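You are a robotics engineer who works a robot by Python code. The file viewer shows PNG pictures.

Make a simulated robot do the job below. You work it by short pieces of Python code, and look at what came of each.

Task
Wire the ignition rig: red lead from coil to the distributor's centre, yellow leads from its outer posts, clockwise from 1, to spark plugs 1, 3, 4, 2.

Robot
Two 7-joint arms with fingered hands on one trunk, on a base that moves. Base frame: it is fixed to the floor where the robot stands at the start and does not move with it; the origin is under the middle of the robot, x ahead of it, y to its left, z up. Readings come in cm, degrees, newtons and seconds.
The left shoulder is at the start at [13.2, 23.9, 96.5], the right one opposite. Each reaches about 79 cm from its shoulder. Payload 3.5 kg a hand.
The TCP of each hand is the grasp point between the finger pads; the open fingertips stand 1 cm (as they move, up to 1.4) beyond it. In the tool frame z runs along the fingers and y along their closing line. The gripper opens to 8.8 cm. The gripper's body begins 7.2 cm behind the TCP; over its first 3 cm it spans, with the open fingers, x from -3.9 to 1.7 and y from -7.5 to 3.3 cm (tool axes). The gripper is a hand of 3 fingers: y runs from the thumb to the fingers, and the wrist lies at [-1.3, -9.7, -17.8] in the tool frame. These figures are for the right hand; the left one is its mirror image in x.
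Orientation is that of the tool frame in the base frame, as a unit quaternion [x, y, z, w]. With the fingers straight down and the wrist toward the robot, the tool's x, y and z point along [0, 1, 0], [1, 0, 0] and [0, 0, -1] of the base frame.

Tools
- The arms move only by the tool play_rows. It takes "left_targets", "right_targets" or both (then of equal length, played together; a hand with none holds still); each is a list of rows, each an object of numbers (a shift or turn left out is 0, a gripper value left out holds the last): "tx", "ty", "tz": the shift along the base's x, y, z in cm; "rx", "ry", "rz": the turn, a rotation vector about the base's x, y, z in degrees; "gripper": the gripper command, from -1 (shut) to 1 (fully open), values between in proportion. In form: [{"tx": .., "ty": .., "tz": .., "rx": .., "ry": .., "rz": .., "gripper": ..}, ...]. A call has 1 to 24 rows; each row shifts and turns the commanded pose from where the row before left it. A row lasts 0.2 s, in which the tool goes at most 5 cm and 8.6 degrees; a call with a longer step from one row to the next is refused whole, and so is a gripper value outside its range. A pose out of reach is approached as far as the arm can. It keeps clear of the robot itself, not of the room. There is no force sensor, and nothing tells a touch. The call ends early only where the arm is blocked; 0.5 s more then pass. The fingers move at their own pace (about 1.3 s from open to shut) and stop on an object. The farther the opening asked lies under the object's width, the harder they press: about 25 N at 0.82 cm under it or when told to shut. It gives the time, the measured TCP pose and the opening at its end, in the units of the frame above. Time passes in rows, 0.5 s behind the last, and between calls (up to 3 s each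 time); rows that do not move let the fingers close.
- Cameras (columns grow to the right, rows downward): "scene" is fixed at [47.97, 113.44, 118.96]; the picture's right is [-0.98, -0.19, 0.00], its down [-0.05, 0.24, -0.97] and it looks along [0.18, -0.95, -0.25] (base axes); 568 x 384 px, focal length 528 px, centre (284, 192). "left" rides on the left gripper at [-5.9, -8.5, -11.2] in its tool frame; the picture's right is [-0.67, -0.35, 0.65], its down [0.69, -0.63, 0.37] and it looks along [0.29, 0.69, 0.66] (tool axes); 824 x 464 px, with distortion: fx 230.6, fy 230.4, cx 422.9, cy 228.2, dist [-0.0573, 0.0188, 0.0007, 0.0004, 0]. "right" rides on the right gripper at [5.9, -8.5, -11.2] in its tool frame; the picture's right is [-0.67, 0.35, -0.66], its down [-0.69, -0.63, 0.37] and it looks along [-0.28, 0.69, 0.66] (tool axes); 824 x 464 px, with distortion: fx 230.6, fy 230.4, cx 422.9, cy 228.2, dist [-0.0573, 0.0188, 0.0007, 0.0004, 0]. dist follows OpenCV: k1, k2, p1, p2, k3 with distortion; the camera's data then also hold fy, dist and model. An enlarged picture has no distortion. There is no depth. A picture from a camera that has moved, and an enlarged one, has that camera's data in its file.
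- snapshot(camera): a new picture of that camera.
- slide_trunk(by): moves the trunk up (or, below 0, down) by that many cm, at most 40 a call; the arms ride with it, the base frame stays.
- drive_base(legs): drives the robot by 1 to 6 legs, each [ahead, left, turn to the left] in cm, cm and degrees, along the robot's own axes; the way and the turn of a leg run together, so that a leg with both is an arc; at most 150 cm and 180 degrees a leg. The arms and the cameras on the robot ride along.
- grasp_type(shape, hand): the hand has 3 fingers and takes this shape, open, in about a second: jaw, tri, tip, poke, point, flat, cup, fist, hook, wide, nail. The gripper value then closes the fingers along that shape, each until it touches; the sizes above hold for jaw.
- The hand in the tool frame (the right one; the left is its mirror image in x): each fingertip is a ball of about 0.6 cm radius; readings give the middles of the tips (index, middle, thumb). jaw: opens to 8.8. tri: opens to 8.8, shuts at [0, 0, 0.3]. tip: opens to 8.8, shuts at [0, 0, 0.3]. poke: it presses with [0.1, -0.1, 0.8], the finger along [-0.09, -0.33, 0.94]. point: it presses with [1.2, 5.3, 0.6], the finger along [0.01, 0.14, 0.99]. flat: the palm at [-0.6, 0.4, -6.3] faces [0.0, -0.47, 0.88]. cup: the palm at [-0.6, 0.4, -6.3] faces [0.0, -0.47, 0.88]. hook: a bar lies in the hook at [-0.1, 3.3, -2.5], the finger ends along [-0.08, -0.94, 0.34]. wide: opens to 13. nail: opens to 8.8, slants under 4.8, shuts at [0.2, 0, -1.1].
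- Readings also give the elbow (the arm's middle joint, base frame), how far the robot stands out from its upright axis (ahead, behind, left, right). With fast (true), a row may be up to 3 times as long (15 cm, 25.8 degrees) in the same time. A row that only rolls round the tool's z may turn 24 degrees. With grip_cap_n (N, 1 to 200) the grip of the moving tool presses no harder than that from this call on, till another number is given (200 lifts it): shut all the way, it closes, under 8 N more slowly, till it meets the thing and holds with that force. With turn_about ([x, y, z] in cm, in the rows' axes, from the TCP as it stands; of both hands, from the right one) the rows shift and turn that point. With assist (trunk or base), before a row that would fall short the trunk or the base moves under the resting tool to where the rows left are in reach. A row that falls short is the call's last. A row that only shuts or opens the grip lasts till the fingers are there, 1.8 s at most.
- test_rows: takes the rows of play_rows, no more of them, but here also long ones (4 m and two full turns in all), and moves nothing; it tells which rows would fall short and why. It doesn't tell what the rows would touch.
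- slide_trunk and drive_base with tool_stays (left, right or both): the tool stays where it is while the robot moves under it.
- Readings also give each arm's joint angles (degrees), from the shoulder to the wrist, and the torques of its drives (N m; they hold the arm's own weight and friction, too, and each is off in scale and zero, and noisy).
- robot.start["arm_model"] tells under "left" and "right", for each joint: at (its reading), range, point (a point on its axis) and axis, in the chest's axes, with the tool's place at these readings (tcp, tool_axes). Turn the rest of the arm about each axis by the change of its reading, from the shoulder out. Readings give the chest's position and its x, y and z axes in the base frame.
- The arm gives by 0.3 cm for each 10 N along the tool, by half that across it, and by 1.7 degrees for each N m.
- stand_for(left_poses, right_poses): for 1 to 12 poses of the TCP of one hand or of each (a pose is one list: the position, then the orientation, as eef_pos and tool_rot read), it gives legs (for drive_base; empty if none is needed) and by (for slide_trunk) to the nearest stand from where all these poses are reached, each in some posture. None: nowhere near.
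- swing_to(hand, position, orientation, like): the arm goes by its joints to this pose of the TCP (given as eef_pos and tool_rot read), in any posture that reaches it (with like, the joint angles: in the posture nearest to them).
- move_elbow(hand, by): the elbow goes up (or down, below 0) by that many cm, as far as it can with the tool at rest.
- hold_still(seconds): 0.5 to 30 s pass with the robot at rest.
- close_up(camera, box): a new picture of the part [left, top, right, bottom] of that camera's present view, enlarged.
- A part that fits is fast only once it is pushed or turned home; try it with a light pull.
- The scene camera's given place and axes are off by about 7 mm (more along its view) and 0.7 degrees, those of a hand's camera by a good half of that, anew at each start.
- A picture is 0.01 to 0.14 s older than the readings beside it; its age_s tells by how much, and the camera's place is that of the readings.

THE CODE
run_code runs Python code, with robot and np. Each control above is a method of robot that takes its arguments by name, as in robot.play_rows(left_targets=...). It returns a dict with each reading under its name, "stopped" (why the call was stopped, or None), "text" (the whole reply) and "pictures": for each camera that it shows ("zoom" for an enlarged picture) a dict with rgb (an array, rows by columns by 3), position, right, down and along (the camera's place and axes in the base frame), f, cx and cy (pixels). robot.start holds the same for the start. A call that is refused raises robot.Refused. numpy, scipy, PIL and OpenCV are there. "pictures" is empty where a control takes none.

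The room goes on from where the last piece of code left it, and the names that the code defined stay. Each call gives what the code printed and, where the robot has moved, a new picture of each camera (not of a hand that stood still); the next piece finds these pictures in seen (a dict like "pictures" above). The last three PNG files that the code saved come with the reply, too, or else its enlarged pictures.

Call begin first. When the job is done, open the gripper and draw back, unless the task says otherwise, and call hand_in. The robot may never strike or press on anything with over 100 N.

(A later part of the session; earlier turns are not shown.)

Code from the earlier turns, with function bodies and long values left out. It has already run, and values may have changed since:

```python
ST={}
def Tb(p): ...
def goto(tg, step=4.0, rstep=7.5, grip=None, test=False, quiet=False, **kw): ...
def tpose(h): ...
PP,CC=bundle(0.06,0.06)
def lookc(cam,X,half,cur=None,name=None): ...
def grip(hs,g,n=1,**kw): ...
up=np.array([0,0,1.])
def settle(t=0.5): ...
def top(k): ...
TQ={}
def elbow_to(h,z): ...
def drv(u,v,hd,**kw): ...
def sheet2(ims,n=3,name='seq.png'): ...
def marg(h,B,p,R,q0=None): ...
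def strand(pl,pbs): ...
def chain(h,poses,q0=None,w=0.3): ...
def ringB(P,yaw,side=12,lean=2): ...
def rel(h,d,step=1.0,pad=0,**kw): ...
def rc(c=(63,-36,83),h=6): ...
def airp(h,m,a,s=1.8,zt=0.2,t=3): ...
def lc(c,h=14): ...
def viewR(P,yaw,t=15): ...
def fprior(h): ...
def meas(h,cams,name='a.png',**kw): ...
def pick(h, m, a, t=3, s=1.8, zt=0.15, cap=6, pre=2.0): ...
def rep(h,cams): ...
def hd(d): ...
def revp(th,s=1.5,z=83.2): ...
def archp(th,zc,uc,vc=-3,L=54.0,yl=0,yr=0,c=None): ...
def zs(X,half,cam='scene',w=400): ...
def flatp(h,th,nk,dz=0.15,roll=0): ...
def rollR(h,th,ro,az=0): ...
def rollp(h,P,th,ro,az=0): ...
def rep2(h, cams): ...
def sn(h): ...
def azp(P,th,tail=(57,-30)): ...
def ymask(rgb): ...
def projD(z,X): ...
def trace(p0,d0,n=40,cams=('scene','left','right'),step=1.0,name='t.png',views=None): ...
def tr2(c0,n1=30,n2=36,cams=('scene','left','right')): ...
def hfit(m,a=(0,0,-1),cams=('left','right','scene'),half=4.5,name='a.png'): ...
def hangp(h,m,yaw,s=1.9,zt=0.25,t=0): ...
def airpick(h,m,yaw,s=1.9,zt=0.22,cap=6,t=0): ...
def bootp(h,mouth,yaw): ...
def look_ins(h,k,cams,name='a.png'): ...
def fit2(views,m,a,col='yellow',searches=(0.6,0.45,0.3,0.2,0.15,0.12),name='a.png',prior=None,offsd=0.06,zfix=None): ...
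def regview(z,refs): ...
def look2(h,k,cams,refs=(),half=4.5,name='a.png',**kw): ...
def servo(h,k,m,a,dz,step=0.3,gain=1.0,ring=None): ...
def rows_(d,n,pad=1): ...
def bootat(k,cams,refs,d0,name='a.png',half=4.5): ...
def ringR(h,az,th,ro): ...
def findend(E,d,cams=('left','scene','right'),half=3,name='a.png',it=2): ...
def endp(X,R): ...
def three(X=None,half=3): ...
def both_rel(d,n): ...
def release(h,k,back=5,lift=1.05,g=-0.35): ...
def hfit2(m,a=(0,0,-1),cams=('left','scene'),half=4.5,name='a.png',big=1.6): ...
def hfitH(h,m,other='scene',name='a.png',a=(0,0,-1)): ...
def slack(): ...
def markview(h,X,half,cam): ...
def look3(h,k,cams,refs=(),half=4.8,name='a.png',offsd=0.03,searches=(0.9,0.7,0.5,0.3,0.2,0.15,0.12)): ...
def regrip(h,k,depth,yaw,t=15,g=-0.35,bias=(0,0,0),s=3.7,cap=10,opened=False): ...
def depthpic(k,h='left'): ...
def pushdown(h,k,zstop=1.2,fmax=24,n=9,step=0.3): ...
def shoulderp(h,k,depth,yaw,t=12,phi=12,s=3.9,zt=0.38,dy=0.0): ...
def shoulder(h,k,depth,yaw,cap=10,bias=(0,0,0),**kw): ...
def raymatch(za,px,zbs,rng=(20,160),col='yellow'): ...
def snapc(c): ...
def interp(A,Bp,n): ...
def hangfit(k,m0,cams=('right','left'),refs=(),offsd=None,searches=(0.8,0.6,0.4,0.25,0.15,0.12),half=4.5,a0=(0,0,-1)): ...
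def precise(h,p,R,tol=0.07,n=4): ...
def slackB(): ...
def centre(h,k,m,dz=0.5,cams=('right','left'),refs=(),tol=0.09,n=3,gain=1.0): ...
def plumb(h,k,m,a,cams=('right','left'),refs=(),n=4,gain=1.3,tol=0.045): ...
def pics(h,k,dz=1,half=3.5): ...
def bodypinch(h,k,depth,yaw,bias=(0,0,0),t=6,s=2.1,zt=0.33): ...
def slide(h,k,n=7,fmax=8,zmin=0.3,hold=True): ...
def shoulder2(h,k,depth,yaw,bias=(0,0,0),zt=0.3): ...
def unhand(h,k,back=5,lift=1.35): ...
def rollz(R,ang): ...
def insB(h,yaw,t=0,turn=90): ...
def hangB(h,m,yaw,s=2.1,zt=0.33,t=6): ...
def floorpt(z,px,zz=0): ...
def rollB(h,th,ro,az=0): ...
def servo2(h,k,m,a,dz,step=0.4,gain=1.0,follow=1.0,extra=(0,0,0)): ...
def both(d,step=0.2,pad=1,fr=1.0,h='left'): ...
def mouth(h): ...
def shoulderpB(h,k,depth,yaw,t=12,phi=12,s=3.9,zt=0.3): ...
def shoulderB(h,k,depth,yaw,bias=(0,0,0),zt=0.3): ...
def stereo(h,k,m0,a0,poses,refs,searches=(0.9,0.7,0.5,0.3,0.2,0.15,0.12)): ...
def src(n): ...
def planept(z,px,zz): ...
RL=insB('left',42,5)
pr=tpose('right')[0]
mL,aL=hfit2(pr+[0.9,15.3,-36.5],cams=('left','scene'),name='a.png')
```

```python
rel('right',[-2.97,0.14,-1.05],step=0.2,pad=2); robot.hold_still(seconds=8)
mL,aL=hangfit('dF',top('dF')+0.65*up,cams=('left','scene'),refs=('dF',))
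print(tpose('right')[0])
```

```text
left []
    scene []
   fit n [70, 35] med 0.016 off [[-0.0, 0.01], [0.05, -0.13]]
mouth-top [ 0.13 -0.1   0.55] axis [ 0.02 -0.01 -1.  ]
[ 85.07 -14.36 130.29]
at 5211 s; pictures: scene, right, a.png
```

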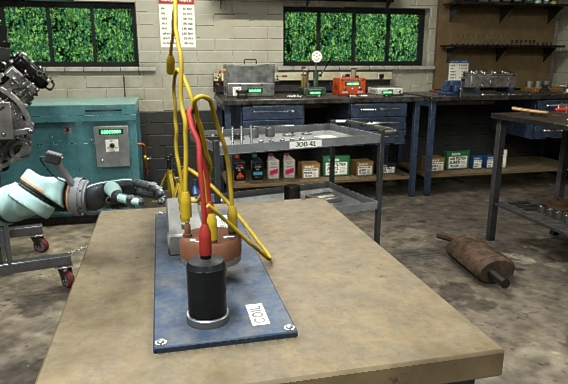

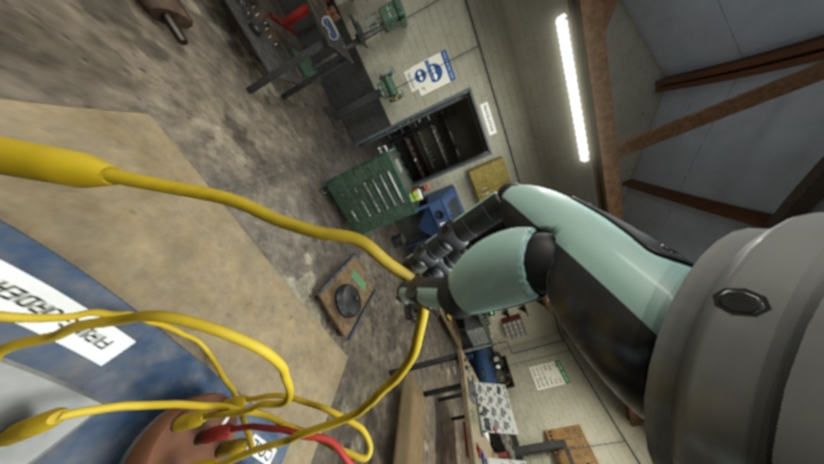

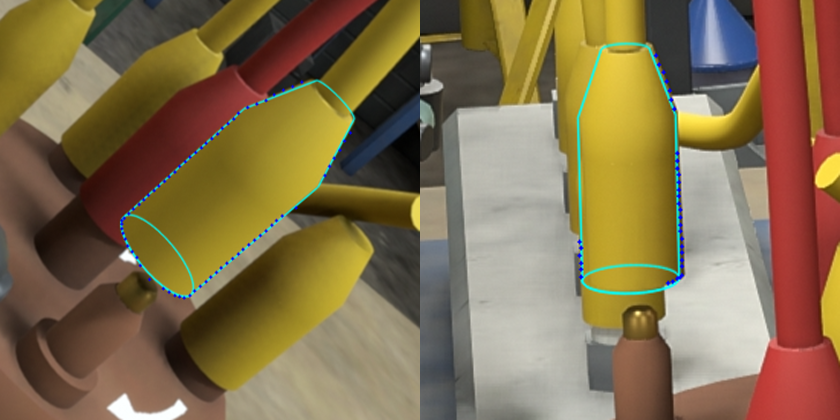

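```python
rel('right',[-0.16,0.2,0],step=0.1,pad=2); robot.hold_still(seconds=6)
mL,aL=hangfit('dF',top('dF')+0.55*up,cams=('left','scene'),refs=('dF',))
ims=[]
for c in ('left','scene'): markview('left',PP['dF'],1.8,c)
for c in ('left','scene'): markview('left',PP['dF'],1.8,c)
sheet2(ims,4)
```

```text
left [('dF', [0.1, 0.18, -0.04])]
    scene []
   fit n [74, 29] med 0.013 off [[0.0, 0.0], [-0.01, 0.01]]
mouth-top [-0.08 -0.1   0.56] axis [ 0.01 -0.01 -1.  ]
at 5218 s; pictures: scene, a.png, seq.png
```

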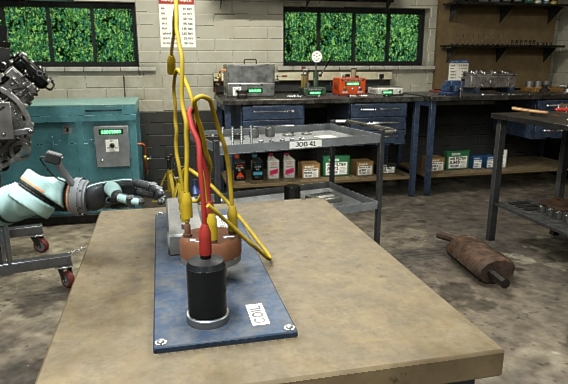

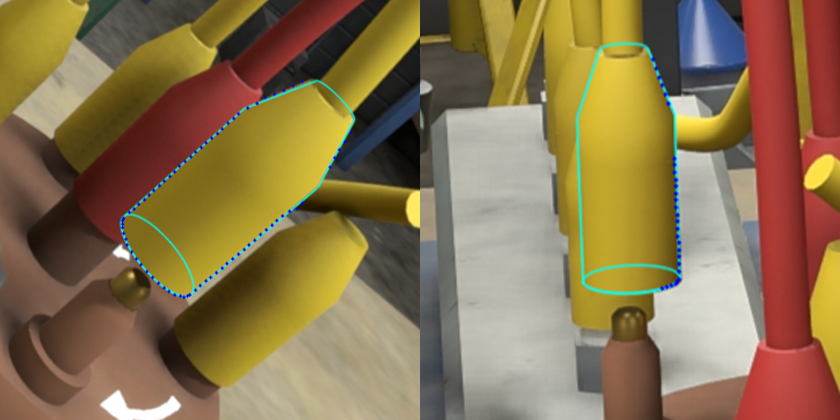

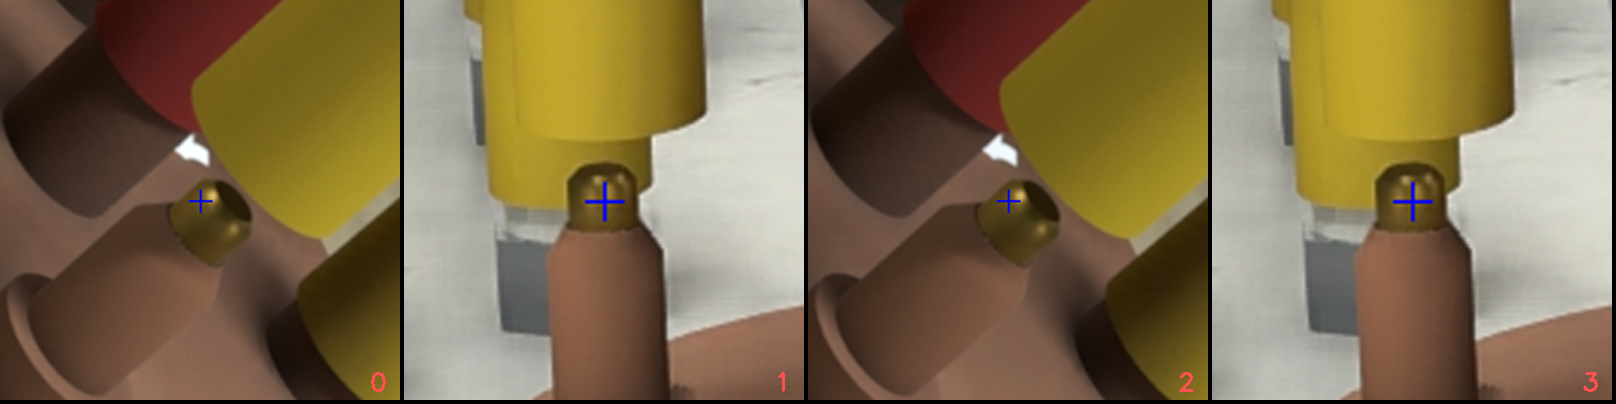

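```python
rel('right',[0.06,0.06,0],step=0.1,pad=2); robot.hold_still(seconds=2)
rel('right',[0,0,-1.5],step=0.15,pad=2); robot.hold_still(seconds=1.5)
mL,aL=hangfit('dF',top('dF')-0.85*up,cams=('left','scene'),refs=())
print(tpose('right')[0])
```

```text
left []
    scene []
   fit n [71, 61] med 0.013 off [[-0.0, -0.0], [0.42, 0.05]]
mouth-top [ 0.32  0.09 -0.77] axis [-0.01 -0.06 -1.  ]
[ 85.06 -14.   128.8 ]
at 5225 s; pictures: scene, right, a.png
```

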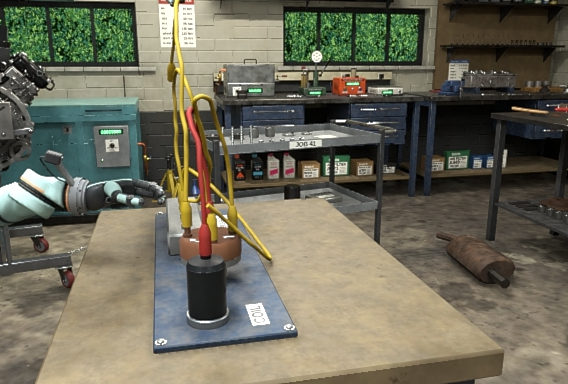

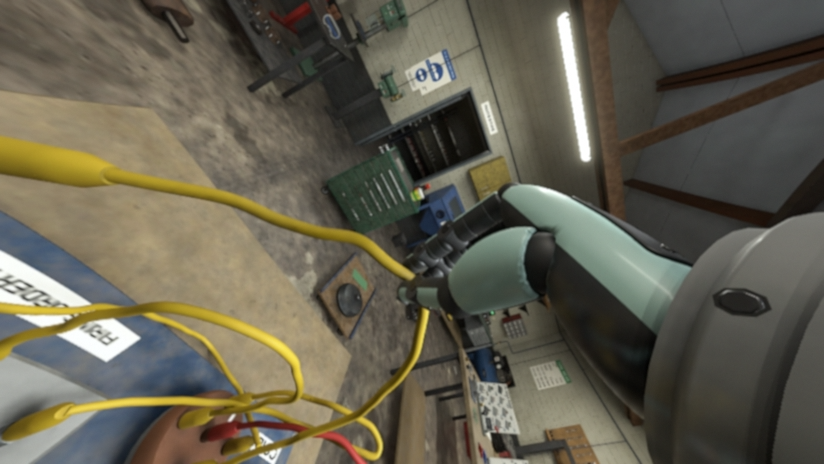

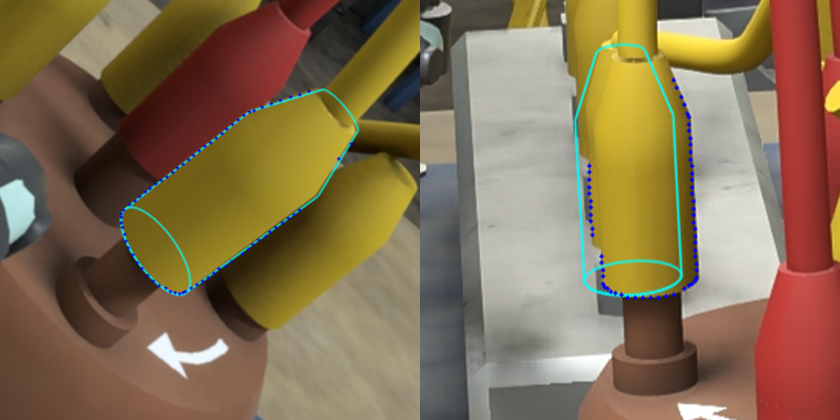

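```python
rel('right',[0,-0.3,0.05],step=0.1,pad=1)
grip('left',-0.38,2); print(ST['left_gripper_width'])
mI=top('dF')+[0.05,0.18,-0.85]
pI,RI=hangB('left',mI,42,s=2.05,zt=0.33,t=5)
goto({'left':(pI-3*RI[:,2]*[1,1,0],RI)},step=1,rstep=3); settle()
zA=lookc('left',top('dF')+0.7*up,4.5)
m_,a_=fit2([zA],top('dF')+[0.05,0.18,-0.85],np.array([0,0,-1.]),searches=(0.5,0.3,0.2,0.15,0.12),name='b.png'); print(m_-top('dF'),a_)
```

```text
2.73
left at [87.91 -1.44 94.18] err [-0.07  0.05 -0.04] rot err 0.20 q [ 29.  -2. -39.  89. -35. -41. 153.] elb [129. -26.  90.] w 2.75
   fit n [46] med 0.007 off [[0.0, 0.0]]
[ 0.64 -0.1  -0.76] [ 0.25  0.08 -0.97]
at 5230 s; pictures: scene, left, b.png
```

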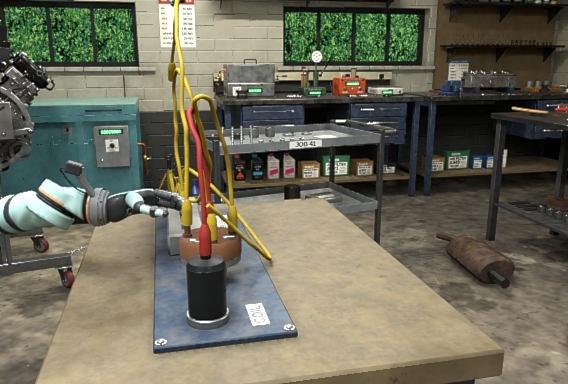

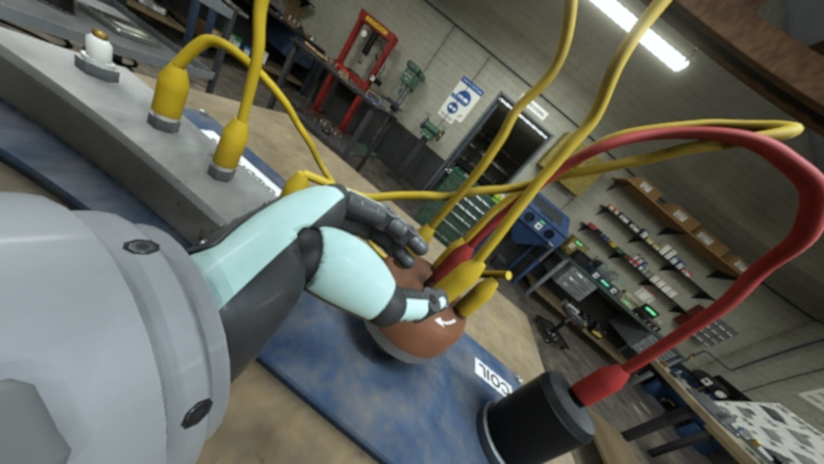

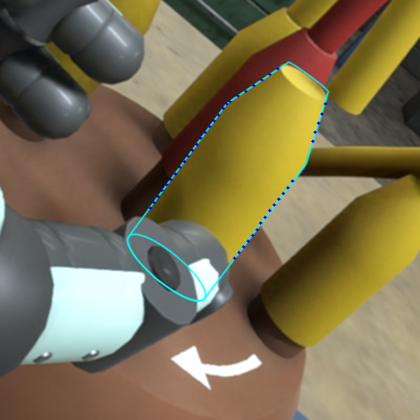

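```python
ims=[]
X=top('dF')+3.4*up
for c in ('left','scene','right'): zs(X,3,c)
robot.hold_still(seconds=1)
for c in ('left','scene','right'): zs(X+3*up,7,c)
sheet2(ims,3)
print(tpose('right')[0],ST['right_fingertips'])
```

```text
[ 84.97 -14.35 128.88] [[0.54, 0.47, 0.37], [-0.9, 0.51, 0.47], [0.12, -1.08, 0.45]]
at 5232 s; pictures: scene, seq.png
```

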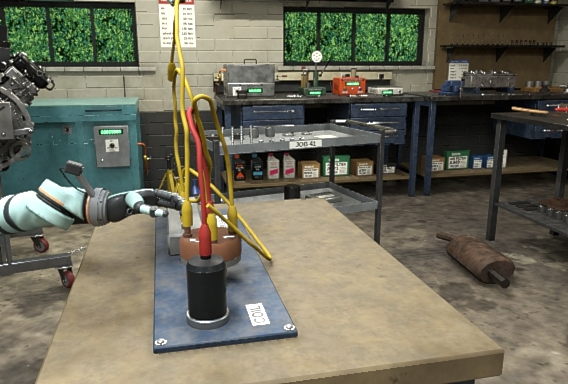

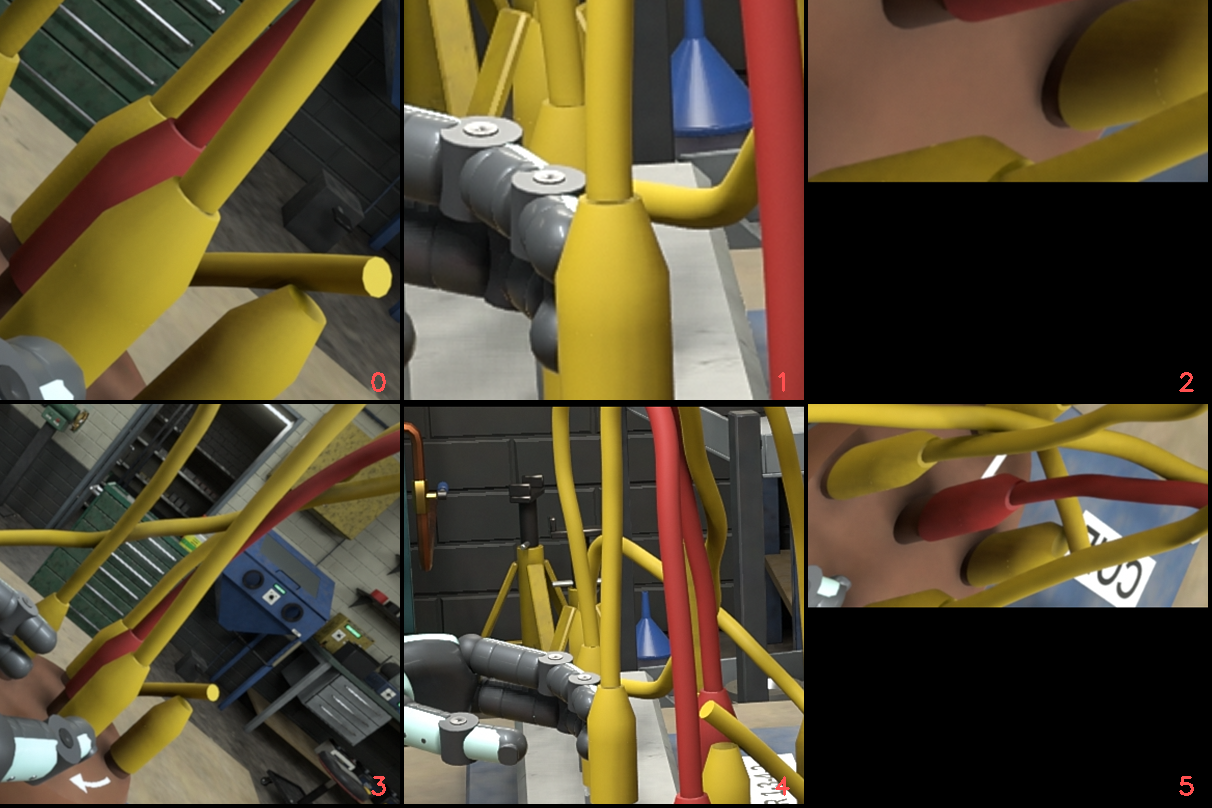

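```python
ims=[]
X=top('dF')+2*up
for i in range(4):
    zs(X,3.5,'left'); robot.hold_still(seconds=0.5)
for i in range(4):
    zs(X,3.5,'scene'); robot.hold_still(seconds=0.5)
sheet2(ims,4)
```

```text
at 5236 s; pictures: scene, seq.png
```

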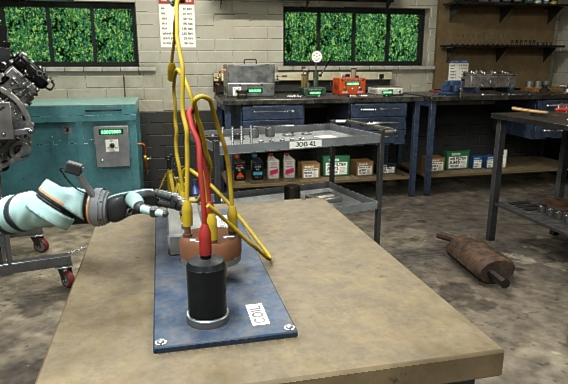

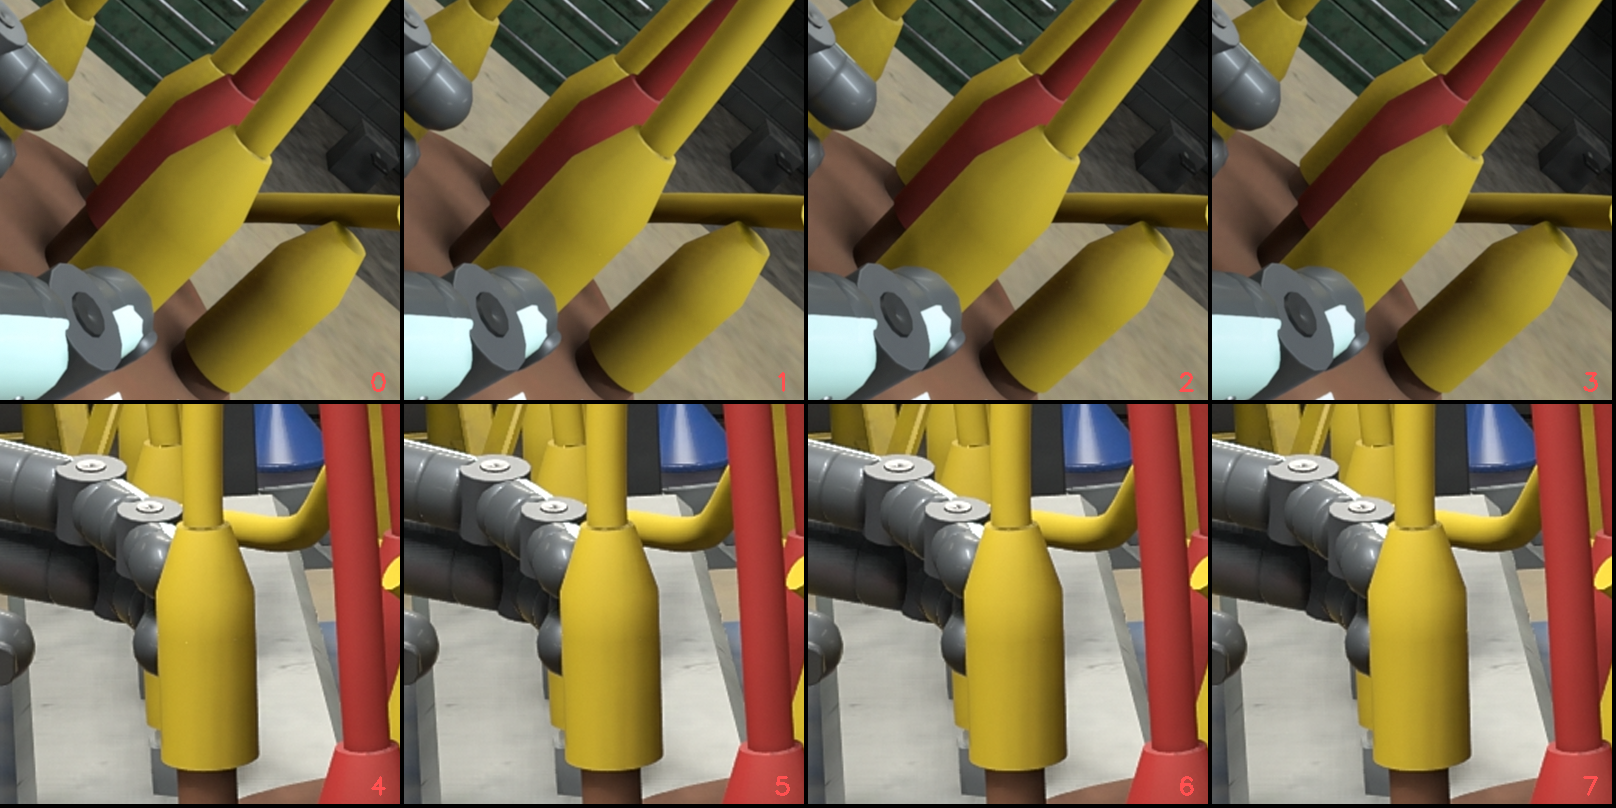

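```python
mL,aL=hangfit('dF',top('dF')+[0.05,0.15,-0.85],cams=('left','scene'),refs=(),searches=(0.3,0.25,0.2,0.15,0.12),offsd=[0.02,0.15])
```

```text
left []
    scene []
   fit n [49, 66] med 0.011 off [[0.0, -0.0], [0.16, 0.09]]
mouth-top [ 0.07 -0.05 -0.76] axis [ 0.02  0.   -1.  ]
at 5236 s; pictures: a.png
```

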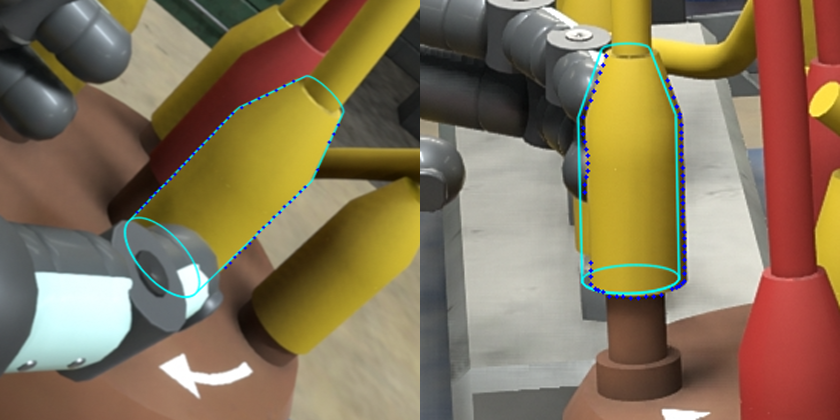

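```python
print(tpose('left')[0], tpose('right')[0], ST['right_fingertips'])
mI=top('dF')+[0.03,0.0,-0.8]
pI,RI=hangB('left',mI,42,s=2.05,zt=0.33,t=5)
goto({'left':(pI-0.8*RI[:,2]*[1,1,0],RI)},step=0.5,rstep=3,quiet=True); settle()
precise('left',pI,RI)
ims=[]; X=mI+2.05*up
markview('left',X,3,'left'); markview('left',X,3,'scene'); sheet2(ims,2)
```

```text
[87.93 -1.46 94.19] [ 84.97 -14.35 128.88] [[0.54, 0.47, 0.37], [-0.9, 0.51, 0.47], [0.12, -1.08, 0.45]]
err [-0.06  0.05  0.04]
at 5242 s; pictures: scene, left, seq.png
```

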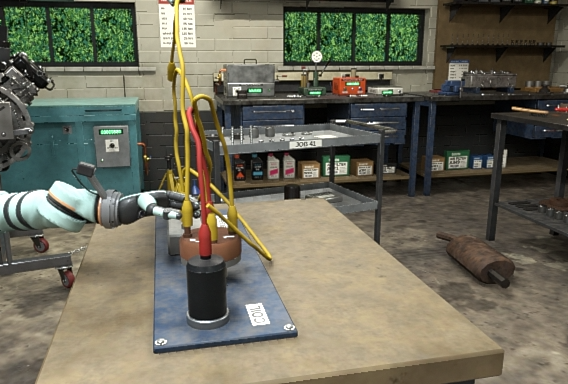

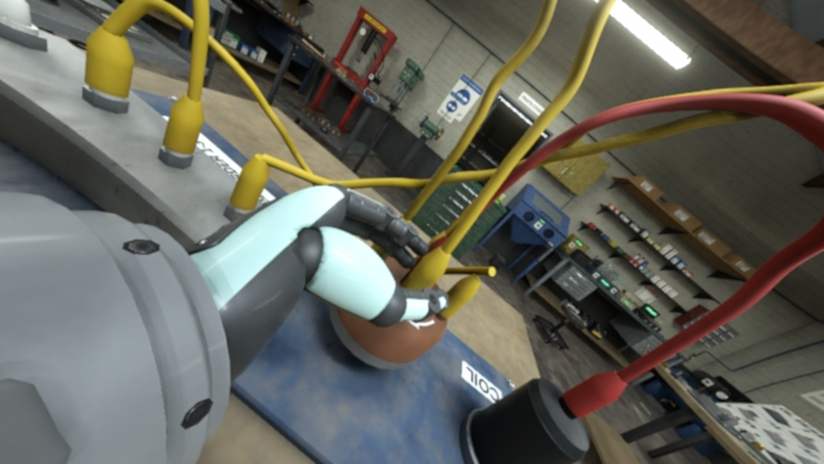

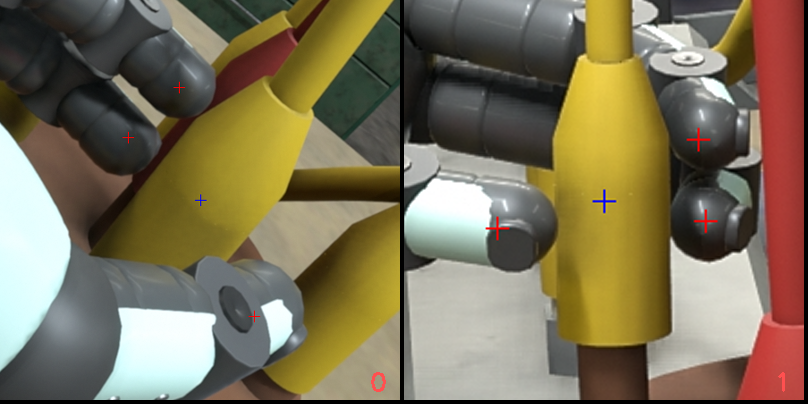

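```python
rel('left',[-0.05,0.0,0],step=0.1,pad=1)
grip('left',-0.55,1,grip_cap_n=6); grip('left',-1,3); settle()
TQ['left']=np.array(ST['left_joint torques'])
print(ST['left_gripper_width'],ST['left_fingertips'],np.round(tpose('left')[0]-top('dF'),2))
ims=[]; markview('left',X,3,'left'); markview('left',X,3,'scene'); sheet2(ims,2)
```

```text
1.12 [[-0.52, 1.27, 0.35], [0.97, 1.09, 0.34], [0.07, -1.29, 0.28]] [ 0.05 -0.2   1.32]
at 5246 s; pictures: scene, left, seq.png
```

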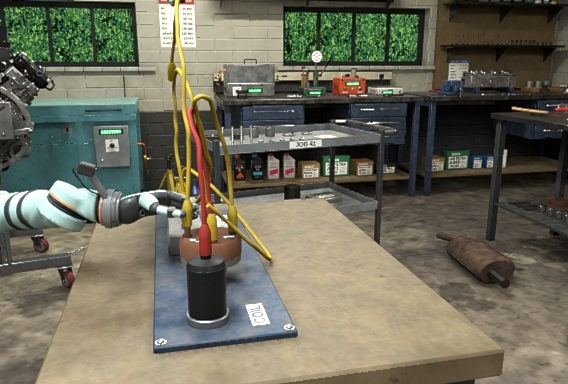

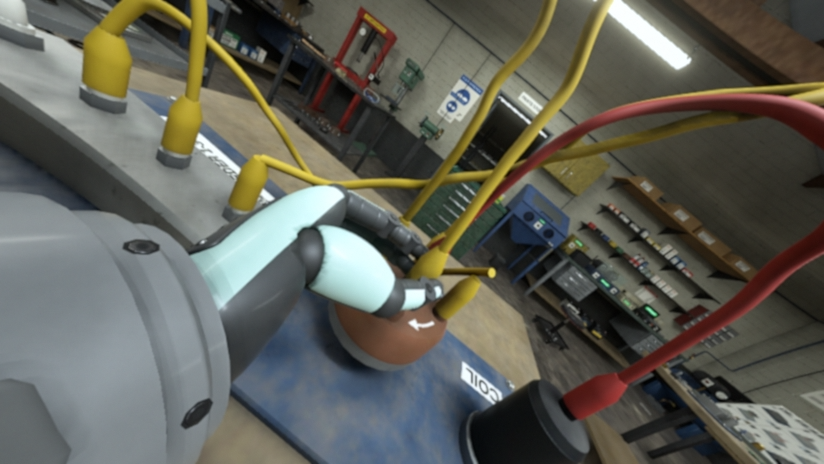

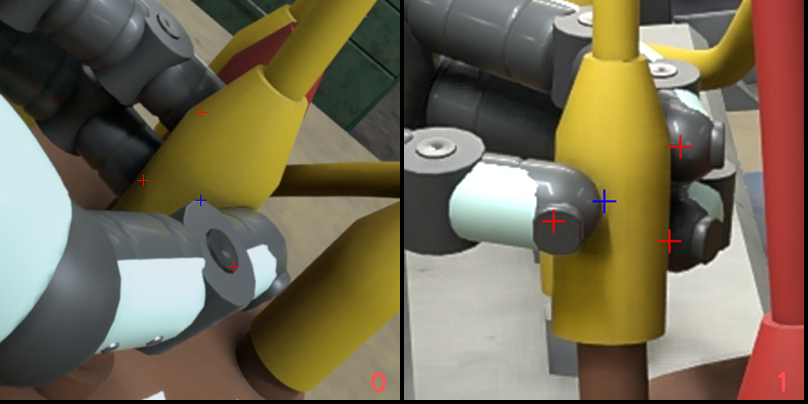

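```python
rel('left',[0.03,0.1,0],step=0.1,pad=1); TQ['left']=np.array(ST['left_joint torques'])
slide('left','dF',n=6,fmax=7,zmin=0.35)
ims=[]; markview('left',X,3,'left'); markview('left',X,3,'scene'); sheet2(ims,2)
```

```text
[ 0.01 -0.27  1.21] [-1.3  0.9 -2.1] [[-0.52, 1.27, 0.35], [0.96, 1.12, 0.33], [-0.04, -1.37, 0.24]]
[ 0.1  -0.09  0.85] [ 2.4 -1.6 -3.2] [[-0.52, 1.27, 0.35], [0.96, 1.12, 0.33], [0.02, -1.27, 0.28]]
[ 0.19 -0.15  0.94] [ 1.  -0.5 -5.5] [[-0.52, 1.27, 0.35], [0.96, 1.12, 0.33], [0.02, -1.27, 0.28]]
[-0.03 -0.19  0.59] [ 1.4 -0.9 -3.4] [[-0.52, 1.27, 0.35], [1.02, 1.12, 0.41], [0.02, -1.27, 0.28]]
[ 0.15 -0.22  0.59] [ 0.8 -0.6 -5.3] [[-0.38, 1.08, 0.44], [0.96, 1.07, 0.31], [0.02, -1.27, 0.28]]
[-0.06 -0.15  0.34] [-3.3  1.1 -6.8] [[-0.38, 1.08, 0.44], [0.96, 1.07, 0.31], [-0.07, -1.45, 0.36]]
at 5253 s; pictures: scene, right, left, seq.png
```

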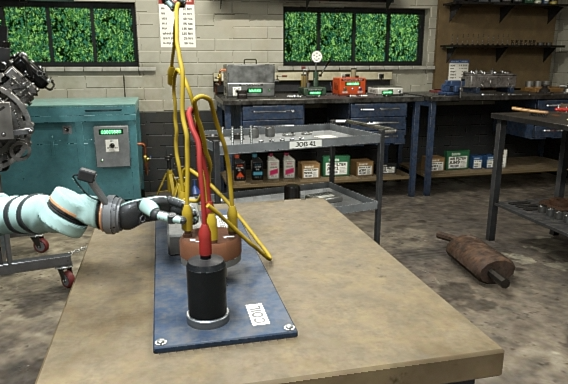

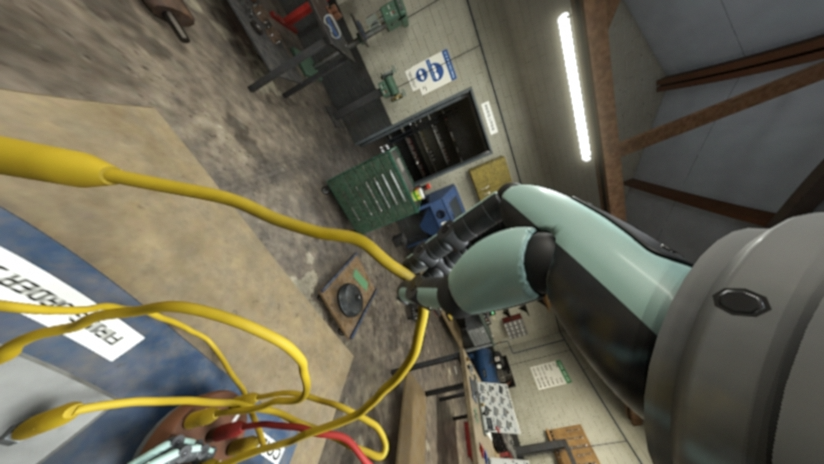

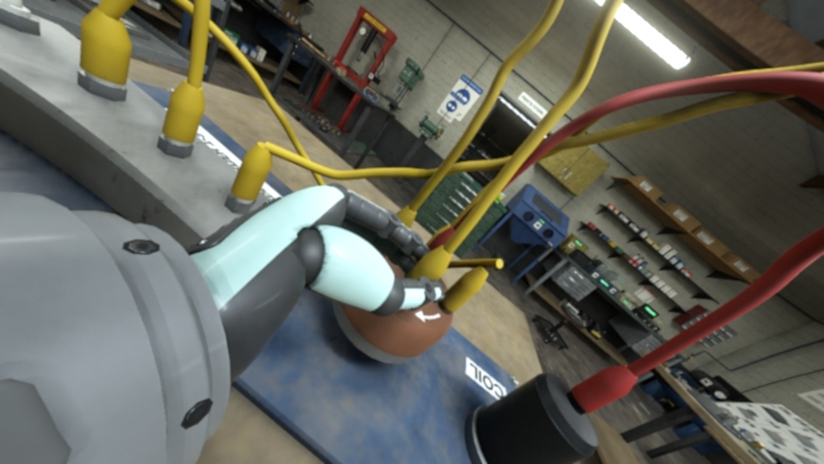

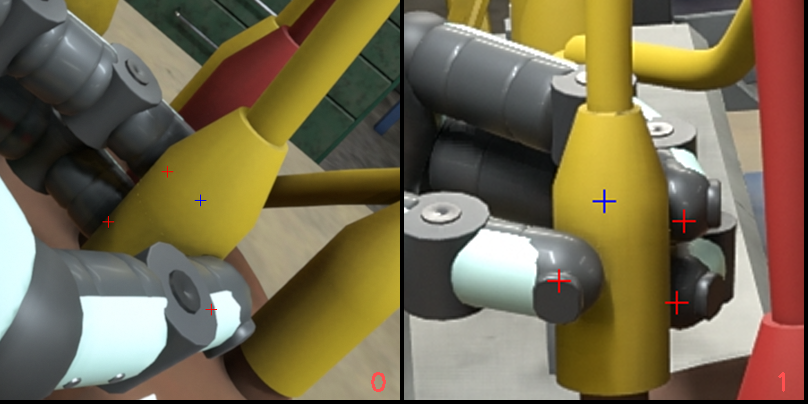

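```python
shoulderB('left','dF',1.55,42,bias=(-0.03,0.03,0))
rel('right',[0,0,-0.6],step=0.2,pad=1)
ims=[]; markview('left',X,3,'left'); markview('left',X,3,'scene'); sheet2(ims,2)
```

```text
err [0.01 0.03 0.03]
[ 0.25 -0.16  2.23] [[-0.55, 0.81, 0.41], [1.03, 1.42, 0.34], [0.0, -1.02, 0.19]]
at 5264 s; pictures: scene, right, left, seq.png
```

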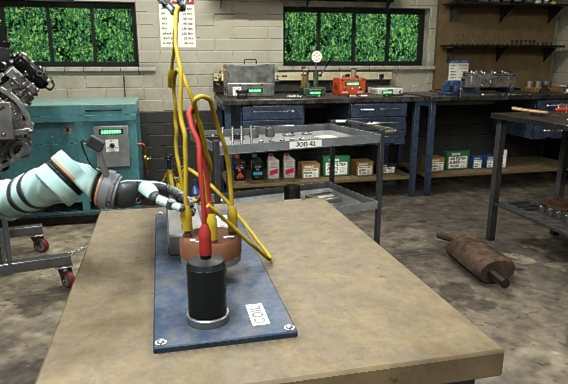

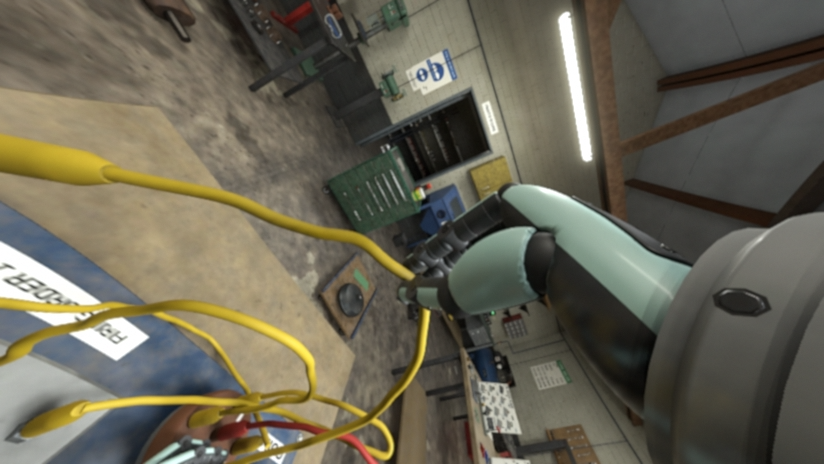

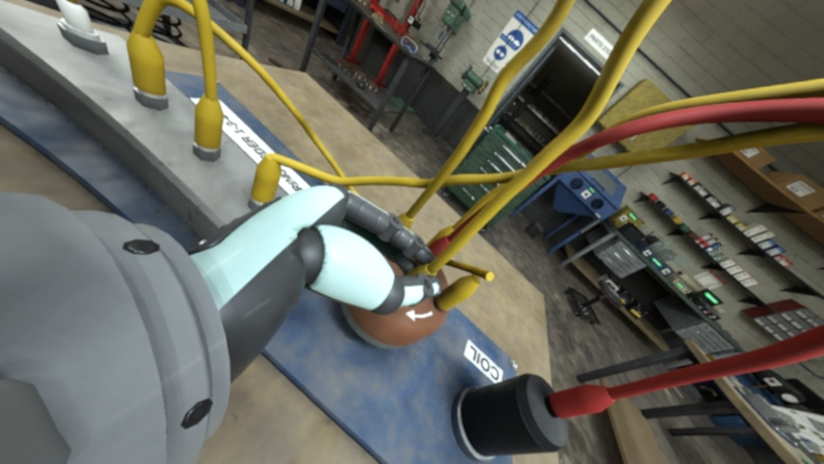

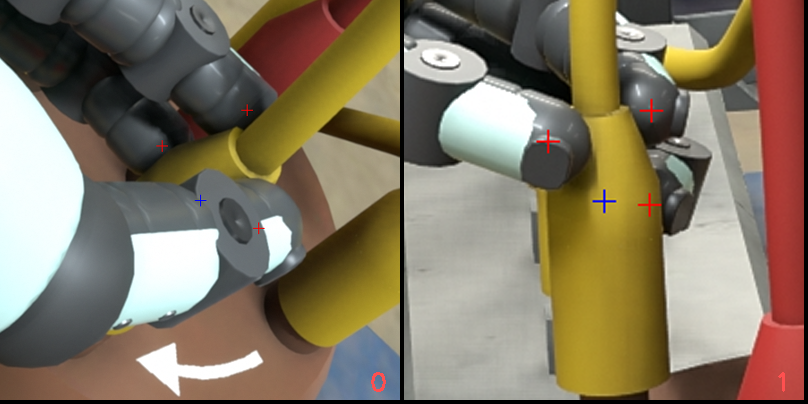

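```python
rel('left',[-0.1,0.03,0],step=0.1,pad=1); TQ['left']=np.array(ST['left_joint torques'])
pushdown('left','dF',zstop=1.05,fmax=17)
ims=[]; markview('left',X,3,'left'); markview('left',X-0.7*up,3,'scene'); sheet2(ims,2)
```

```text
[ 0.17 -0.19  2.1 ] [ 2.1  0.2 -6.5] [[-0.59, 0.71, 0.38], [1.03, 1.42, 0.34], [0.0, -1.02, 0.19]]
[ 0.13 -0.09  1.97] [ 4.8 -0.7 -9.4] [[-0.59, 0.78, 0.34], [1.03, 1.42, 0.34], [-0.16, -0.98, 0.1]]
[ 0.24 -0.17  1.84] [  5.7  -1.8 -12.6] [[-0.59, 0.78, 0.34], [1.03, 1.42, 0.34], [-0.11, -1.09, 0.31]]
[ 0.27 -0.15  1.63] [  5.    0.4 -16.7] [[-0.59, 0.78, 0.34], [1.03, 1.42, 0.34], [-0.23, -1.14, 0.33]]
[ 0.3  -0.31  1.15] [  2.5   1.7 -15. ] [[-0.59, 0.78, 0.34], [1.03, 1.42, 0.34], [-0.23, -1.14, 0.33]]
[ 0.29 -0.09  1.2 ] [  5.9  -0.6 -18.7] [[-0.59, 0.78, 0.34], [1.03, 1.42, 0.34], [-0.28, -1.11, 0.3]]
at 5270 s; pictures: scene, left, seq.png
```

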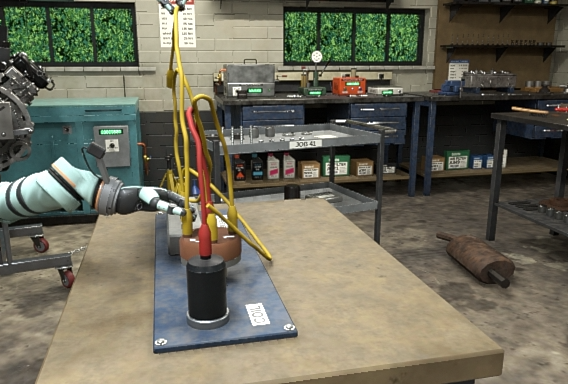

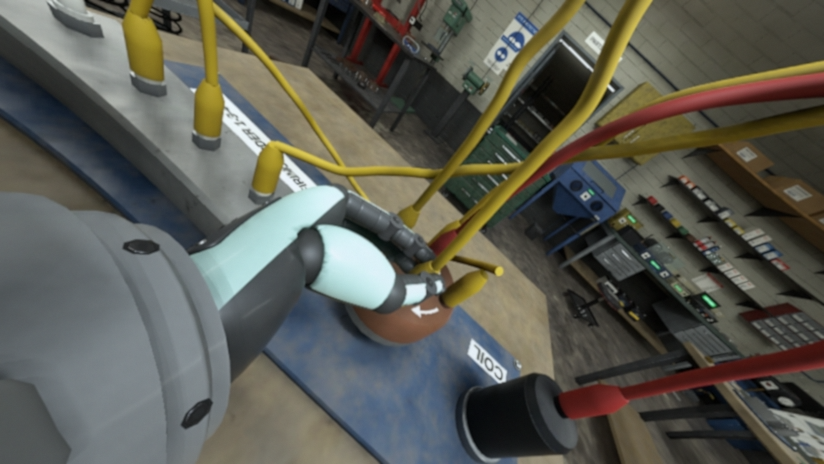

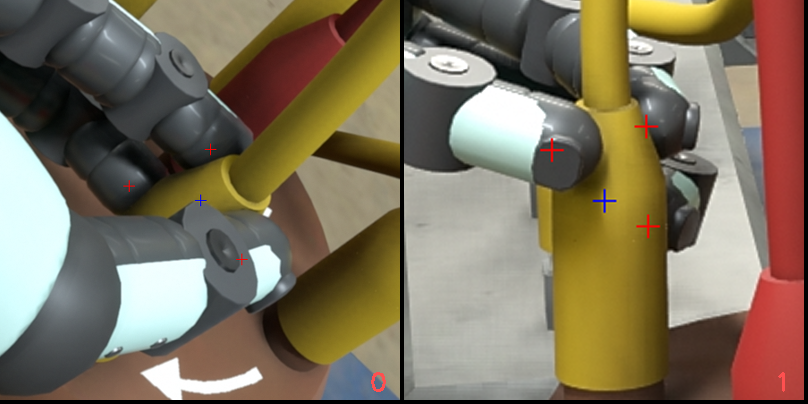

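```python
unhand('left','dF',back=7)
mL,aL=hangfit('dF',top('dF')+[0.0,0.05,-2.2],cams=('left','scene'),refs=(),searches=(0.4,0.3,0.2,0.15,0.12),offsd=[0.02,0.12])
```

```text
[ 0.2  -0.11  1.65] [ 2.7 -0.2  1.5]
    left []
    scene []
   fit n [81, 59] med 0.011 off [[-0.0, 0.0], [0.36, 0.13]]
mouth-top [ 0.27  0.01 -2.08] axis [ 0.02 -0.01 -1.  ]
at 5276 s; pictures: scene, left, a.png
```

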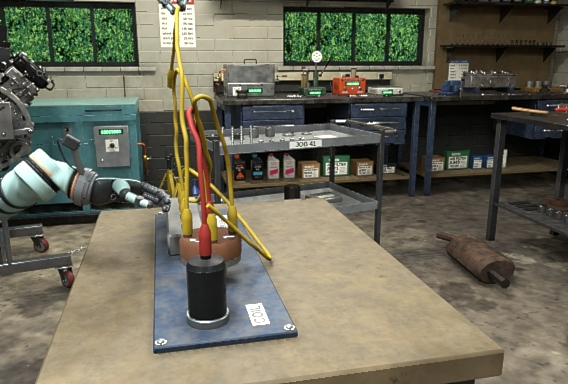

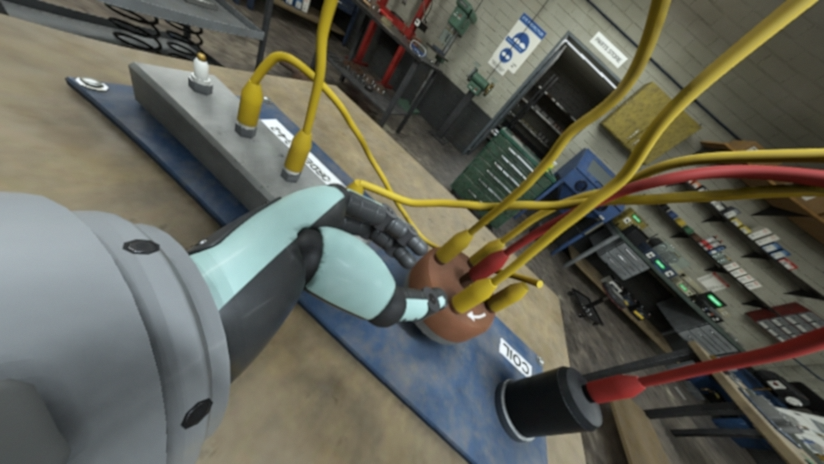

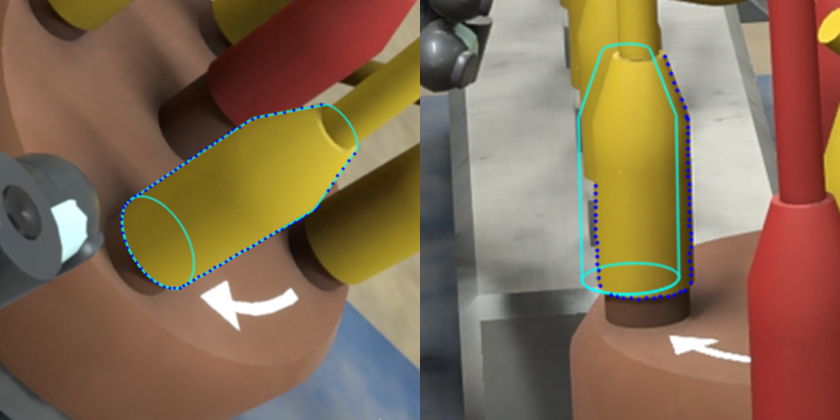

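```python
qr=np.array(ST['right_joint angles']); ql=np.array(ST['left_joint angles']); print(qr,ql)
for B in [(144,-14,-171),(144,-20,-171),(145,-24,-175),(145,-24,-168),(146,-28,-178)]:
    print(B)
    for nm,h,p_,R_,q0 in [('hold now','right',(91,-16,124),rollB('right',-20,25,-10),qr),('hold p4 az-25','right',(89.3,-23,109),rollB('right',-35,25,-25),qr),('hold p4 -50','right',(89,-25,110),rollB('right',-50,25,-25),qr),
        ('ins p4 45','left',top('p4')+2*up,insB('left',45,5),ql),('ins p4 60','left',top('p4')+2*up,insB('left',60,12),ql)]:
        print('   ',nm,marg(h,B,np.array(p_,float),R_,q0))
R_=rollB('right',-35,25,-25); print(np.round(R_,2),'cam',np.array([89.3,-23,109])+R_@[5.9,-8.5,-11.2],'wrist',np.array([89.3,-23,109])+R_@[-1.3,-9.7,-17.8])
R_=insB('left',50,5); print('lcam',top('p4')+2*up+R_@[-5.9,-8.5,-11.2])
goto({'left':(np.array([99,-13,97.]),insB('left',42,5))},step=1.5,rstep=4)
```

```text
[ 120.5   23.8  -69.9   68.    88.1 -120.2  100.2] [ 30.8   6.4 -41.5 102.9  -5.6 -64.5 152.8]
(144, -14, -171)
    hold now ([140, 39, -102, 97, 112, -115, 125], np.float64(0.0), 30)
    hold p4 az-25 ([127, 4, -114, 60, 125, -126, 129], np.float64(0.0), 27)
    hold p4 -50 ([117, -9, -105, 33, 117, -141, 111], np.float64(0.0), 14)
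    ins p4 45 ([20, 4, -7, 93, 22, -23, 83], np.float64(0.0), 27)
    ins p4 60 ([19, -8, -5, 97, -14, -35, 107], np.float64(0.0), 15)
(144, -20, -171)
    hold now ([139, 50, -101, 107, 109, -116, 124], np.float64(0.0), 31)
    hold p4 az-25 ([131, 14, -119, 79, 123, -119, 133], np.float64(0.0), 28)
    hold p4 -50 ([127, 5, -119, 62, 129, -130, 119], np.float64(0.0), 28)
    ins p4 45 ([20, -3, -10, 92, 7, -23, 91], np.float64(0.0), 20)
    ins p4 60 ([19, -14, -10, 94, -29, -36, 118], np.float64(0.0), 9)
(145, -24, -175)
    hold now ([134, 53, -96, 107, 103, -114, 118], np.float64(0.0), 36)
    hold p4 az-25 ([129, 17, -116, 81, 117, -118, 131], np.float64(0.0), 31)
    hold p4 -50 ([127, 8, -117, 66, 123, -128, 117], np.float64(0.0), 30)
    ins p4 45 ([20, -7, -9, 92, -4, -22, 97], np.float64(0.0), 16)
    ins p4 60 ([20, -16, -10, 93, -38, -38, 125], np.float64(0.0), 7)
(145, -24, -168)
    hold now ([136, 62, -101, 114, 107, -118, 123], np.float64(0.0), 30)
    hold p4 az-25 ([131, 24, -122, 90, 120, -118, 136], np.float64(0.0), 25)
    hold p4 -50 ([129, 15, -123, 76, 127, -126, 123], np.float64(0.0), 24)
    ins p4 45 ([25, -10, -13, 85, -5, -20, 97], np.float64(0.0), 13)
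    ins p4 60 ([24, -18, -14, 85, -40, -36, 128], np.float64(0.0), 5)
(146, -28, -178)
    hold now ([128, 56, -91, 107, 98, -112, 112], np.float64(0.0), 37)
    hold p4 az-25 ([126, 21, -114, 84, 111, -118, 129], np.float64(0.0), 33)
    hold p4 -50 ([125, 11, -115, 70, 117, -126, 115], np.float64(0.0), 32)
    ins p4 45 ([20, -12, -7, 90, -15, -21, 103], np.float64(0.0), 11)
    ins p4 60 ([21, -18, -10, 90, -47, -39, 133], np.float64(0.0), 5)
[[-0.35 -0.92 -0.16]
 [-0.74  0.16  0.65]
 [-0.57  0.35 -0.74]] cam [ 96.94 -36.05 110.99] wrist [101.62 -35.18 119.6 ]
lcam [ 99.06 -33.93  99.67]
left at [ 98.95 -13.07  97.17] err [-0.05 -0.07  0.17] rot err 0.09 q [ 12.  20. -38. 125. -18. -48. 145.] elb [139. -37.  88.] w 2.72
at 5279 s; pictures: scene, left
```

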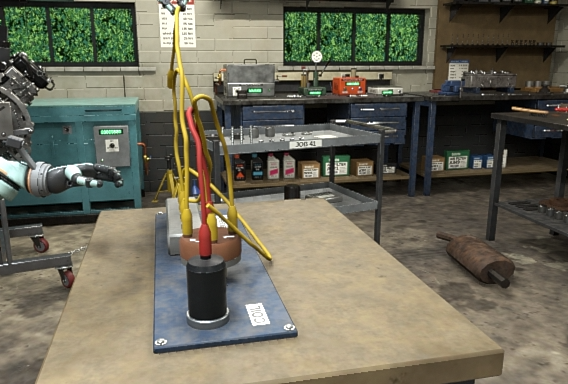

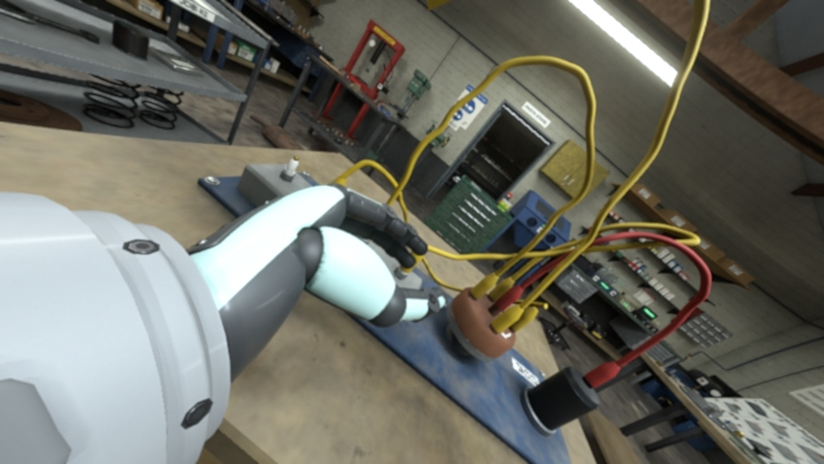

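```python
NKF=top('dF')+2.03*up
def slackD(p): return 37-np.linalg.norm(np.array(p)-NKF)
print(slackD(tpose('right')[0]),slackD([89.5,-15.5,122.5]))
goto({'right':(np.array([89.5,-15.5,122.5]),rollB('right',-22,25,-10))},step=0.6,rstep=1.5); print(ST['right_fingertips'])
drv(144.5,-20,-172,tool_stays='right'); print(tpose('right')[0],tpose('left')[0],ST['right_joint angles'],ST['right_fingertips'],Tb(ST['right_elbow']))
```

```text
1.1684565858717946 4.827480063680397
right at [ 89.64 -15.4  122.49] err [ 0.14  0.1  -0.01] rot err 0.25 q [ 124.   18.  -79.   70.  106. -138.  125.] elb [109.   7. 132.] w 0.01
[[0.54, 0.47, 0.37], [-0.9, 0.51, 0.47], [0.12, -1.08, 0.45]]
base [ 144.3  -19.8 -172.2] None
[ 89.63 -15.48 122.57] [ 99.45 -29.15  97.12] [118.3, 49.0, -78.5, 104.7, 107.7, -138.2, 127.5] [[0.54, 0.47, 0.37], [-0.9, 0.51, 0.47], [0.12, -1.08, 0.45]] [108.39   7.18 132.91]
at 5286 s; pictures: scene, right, left
```

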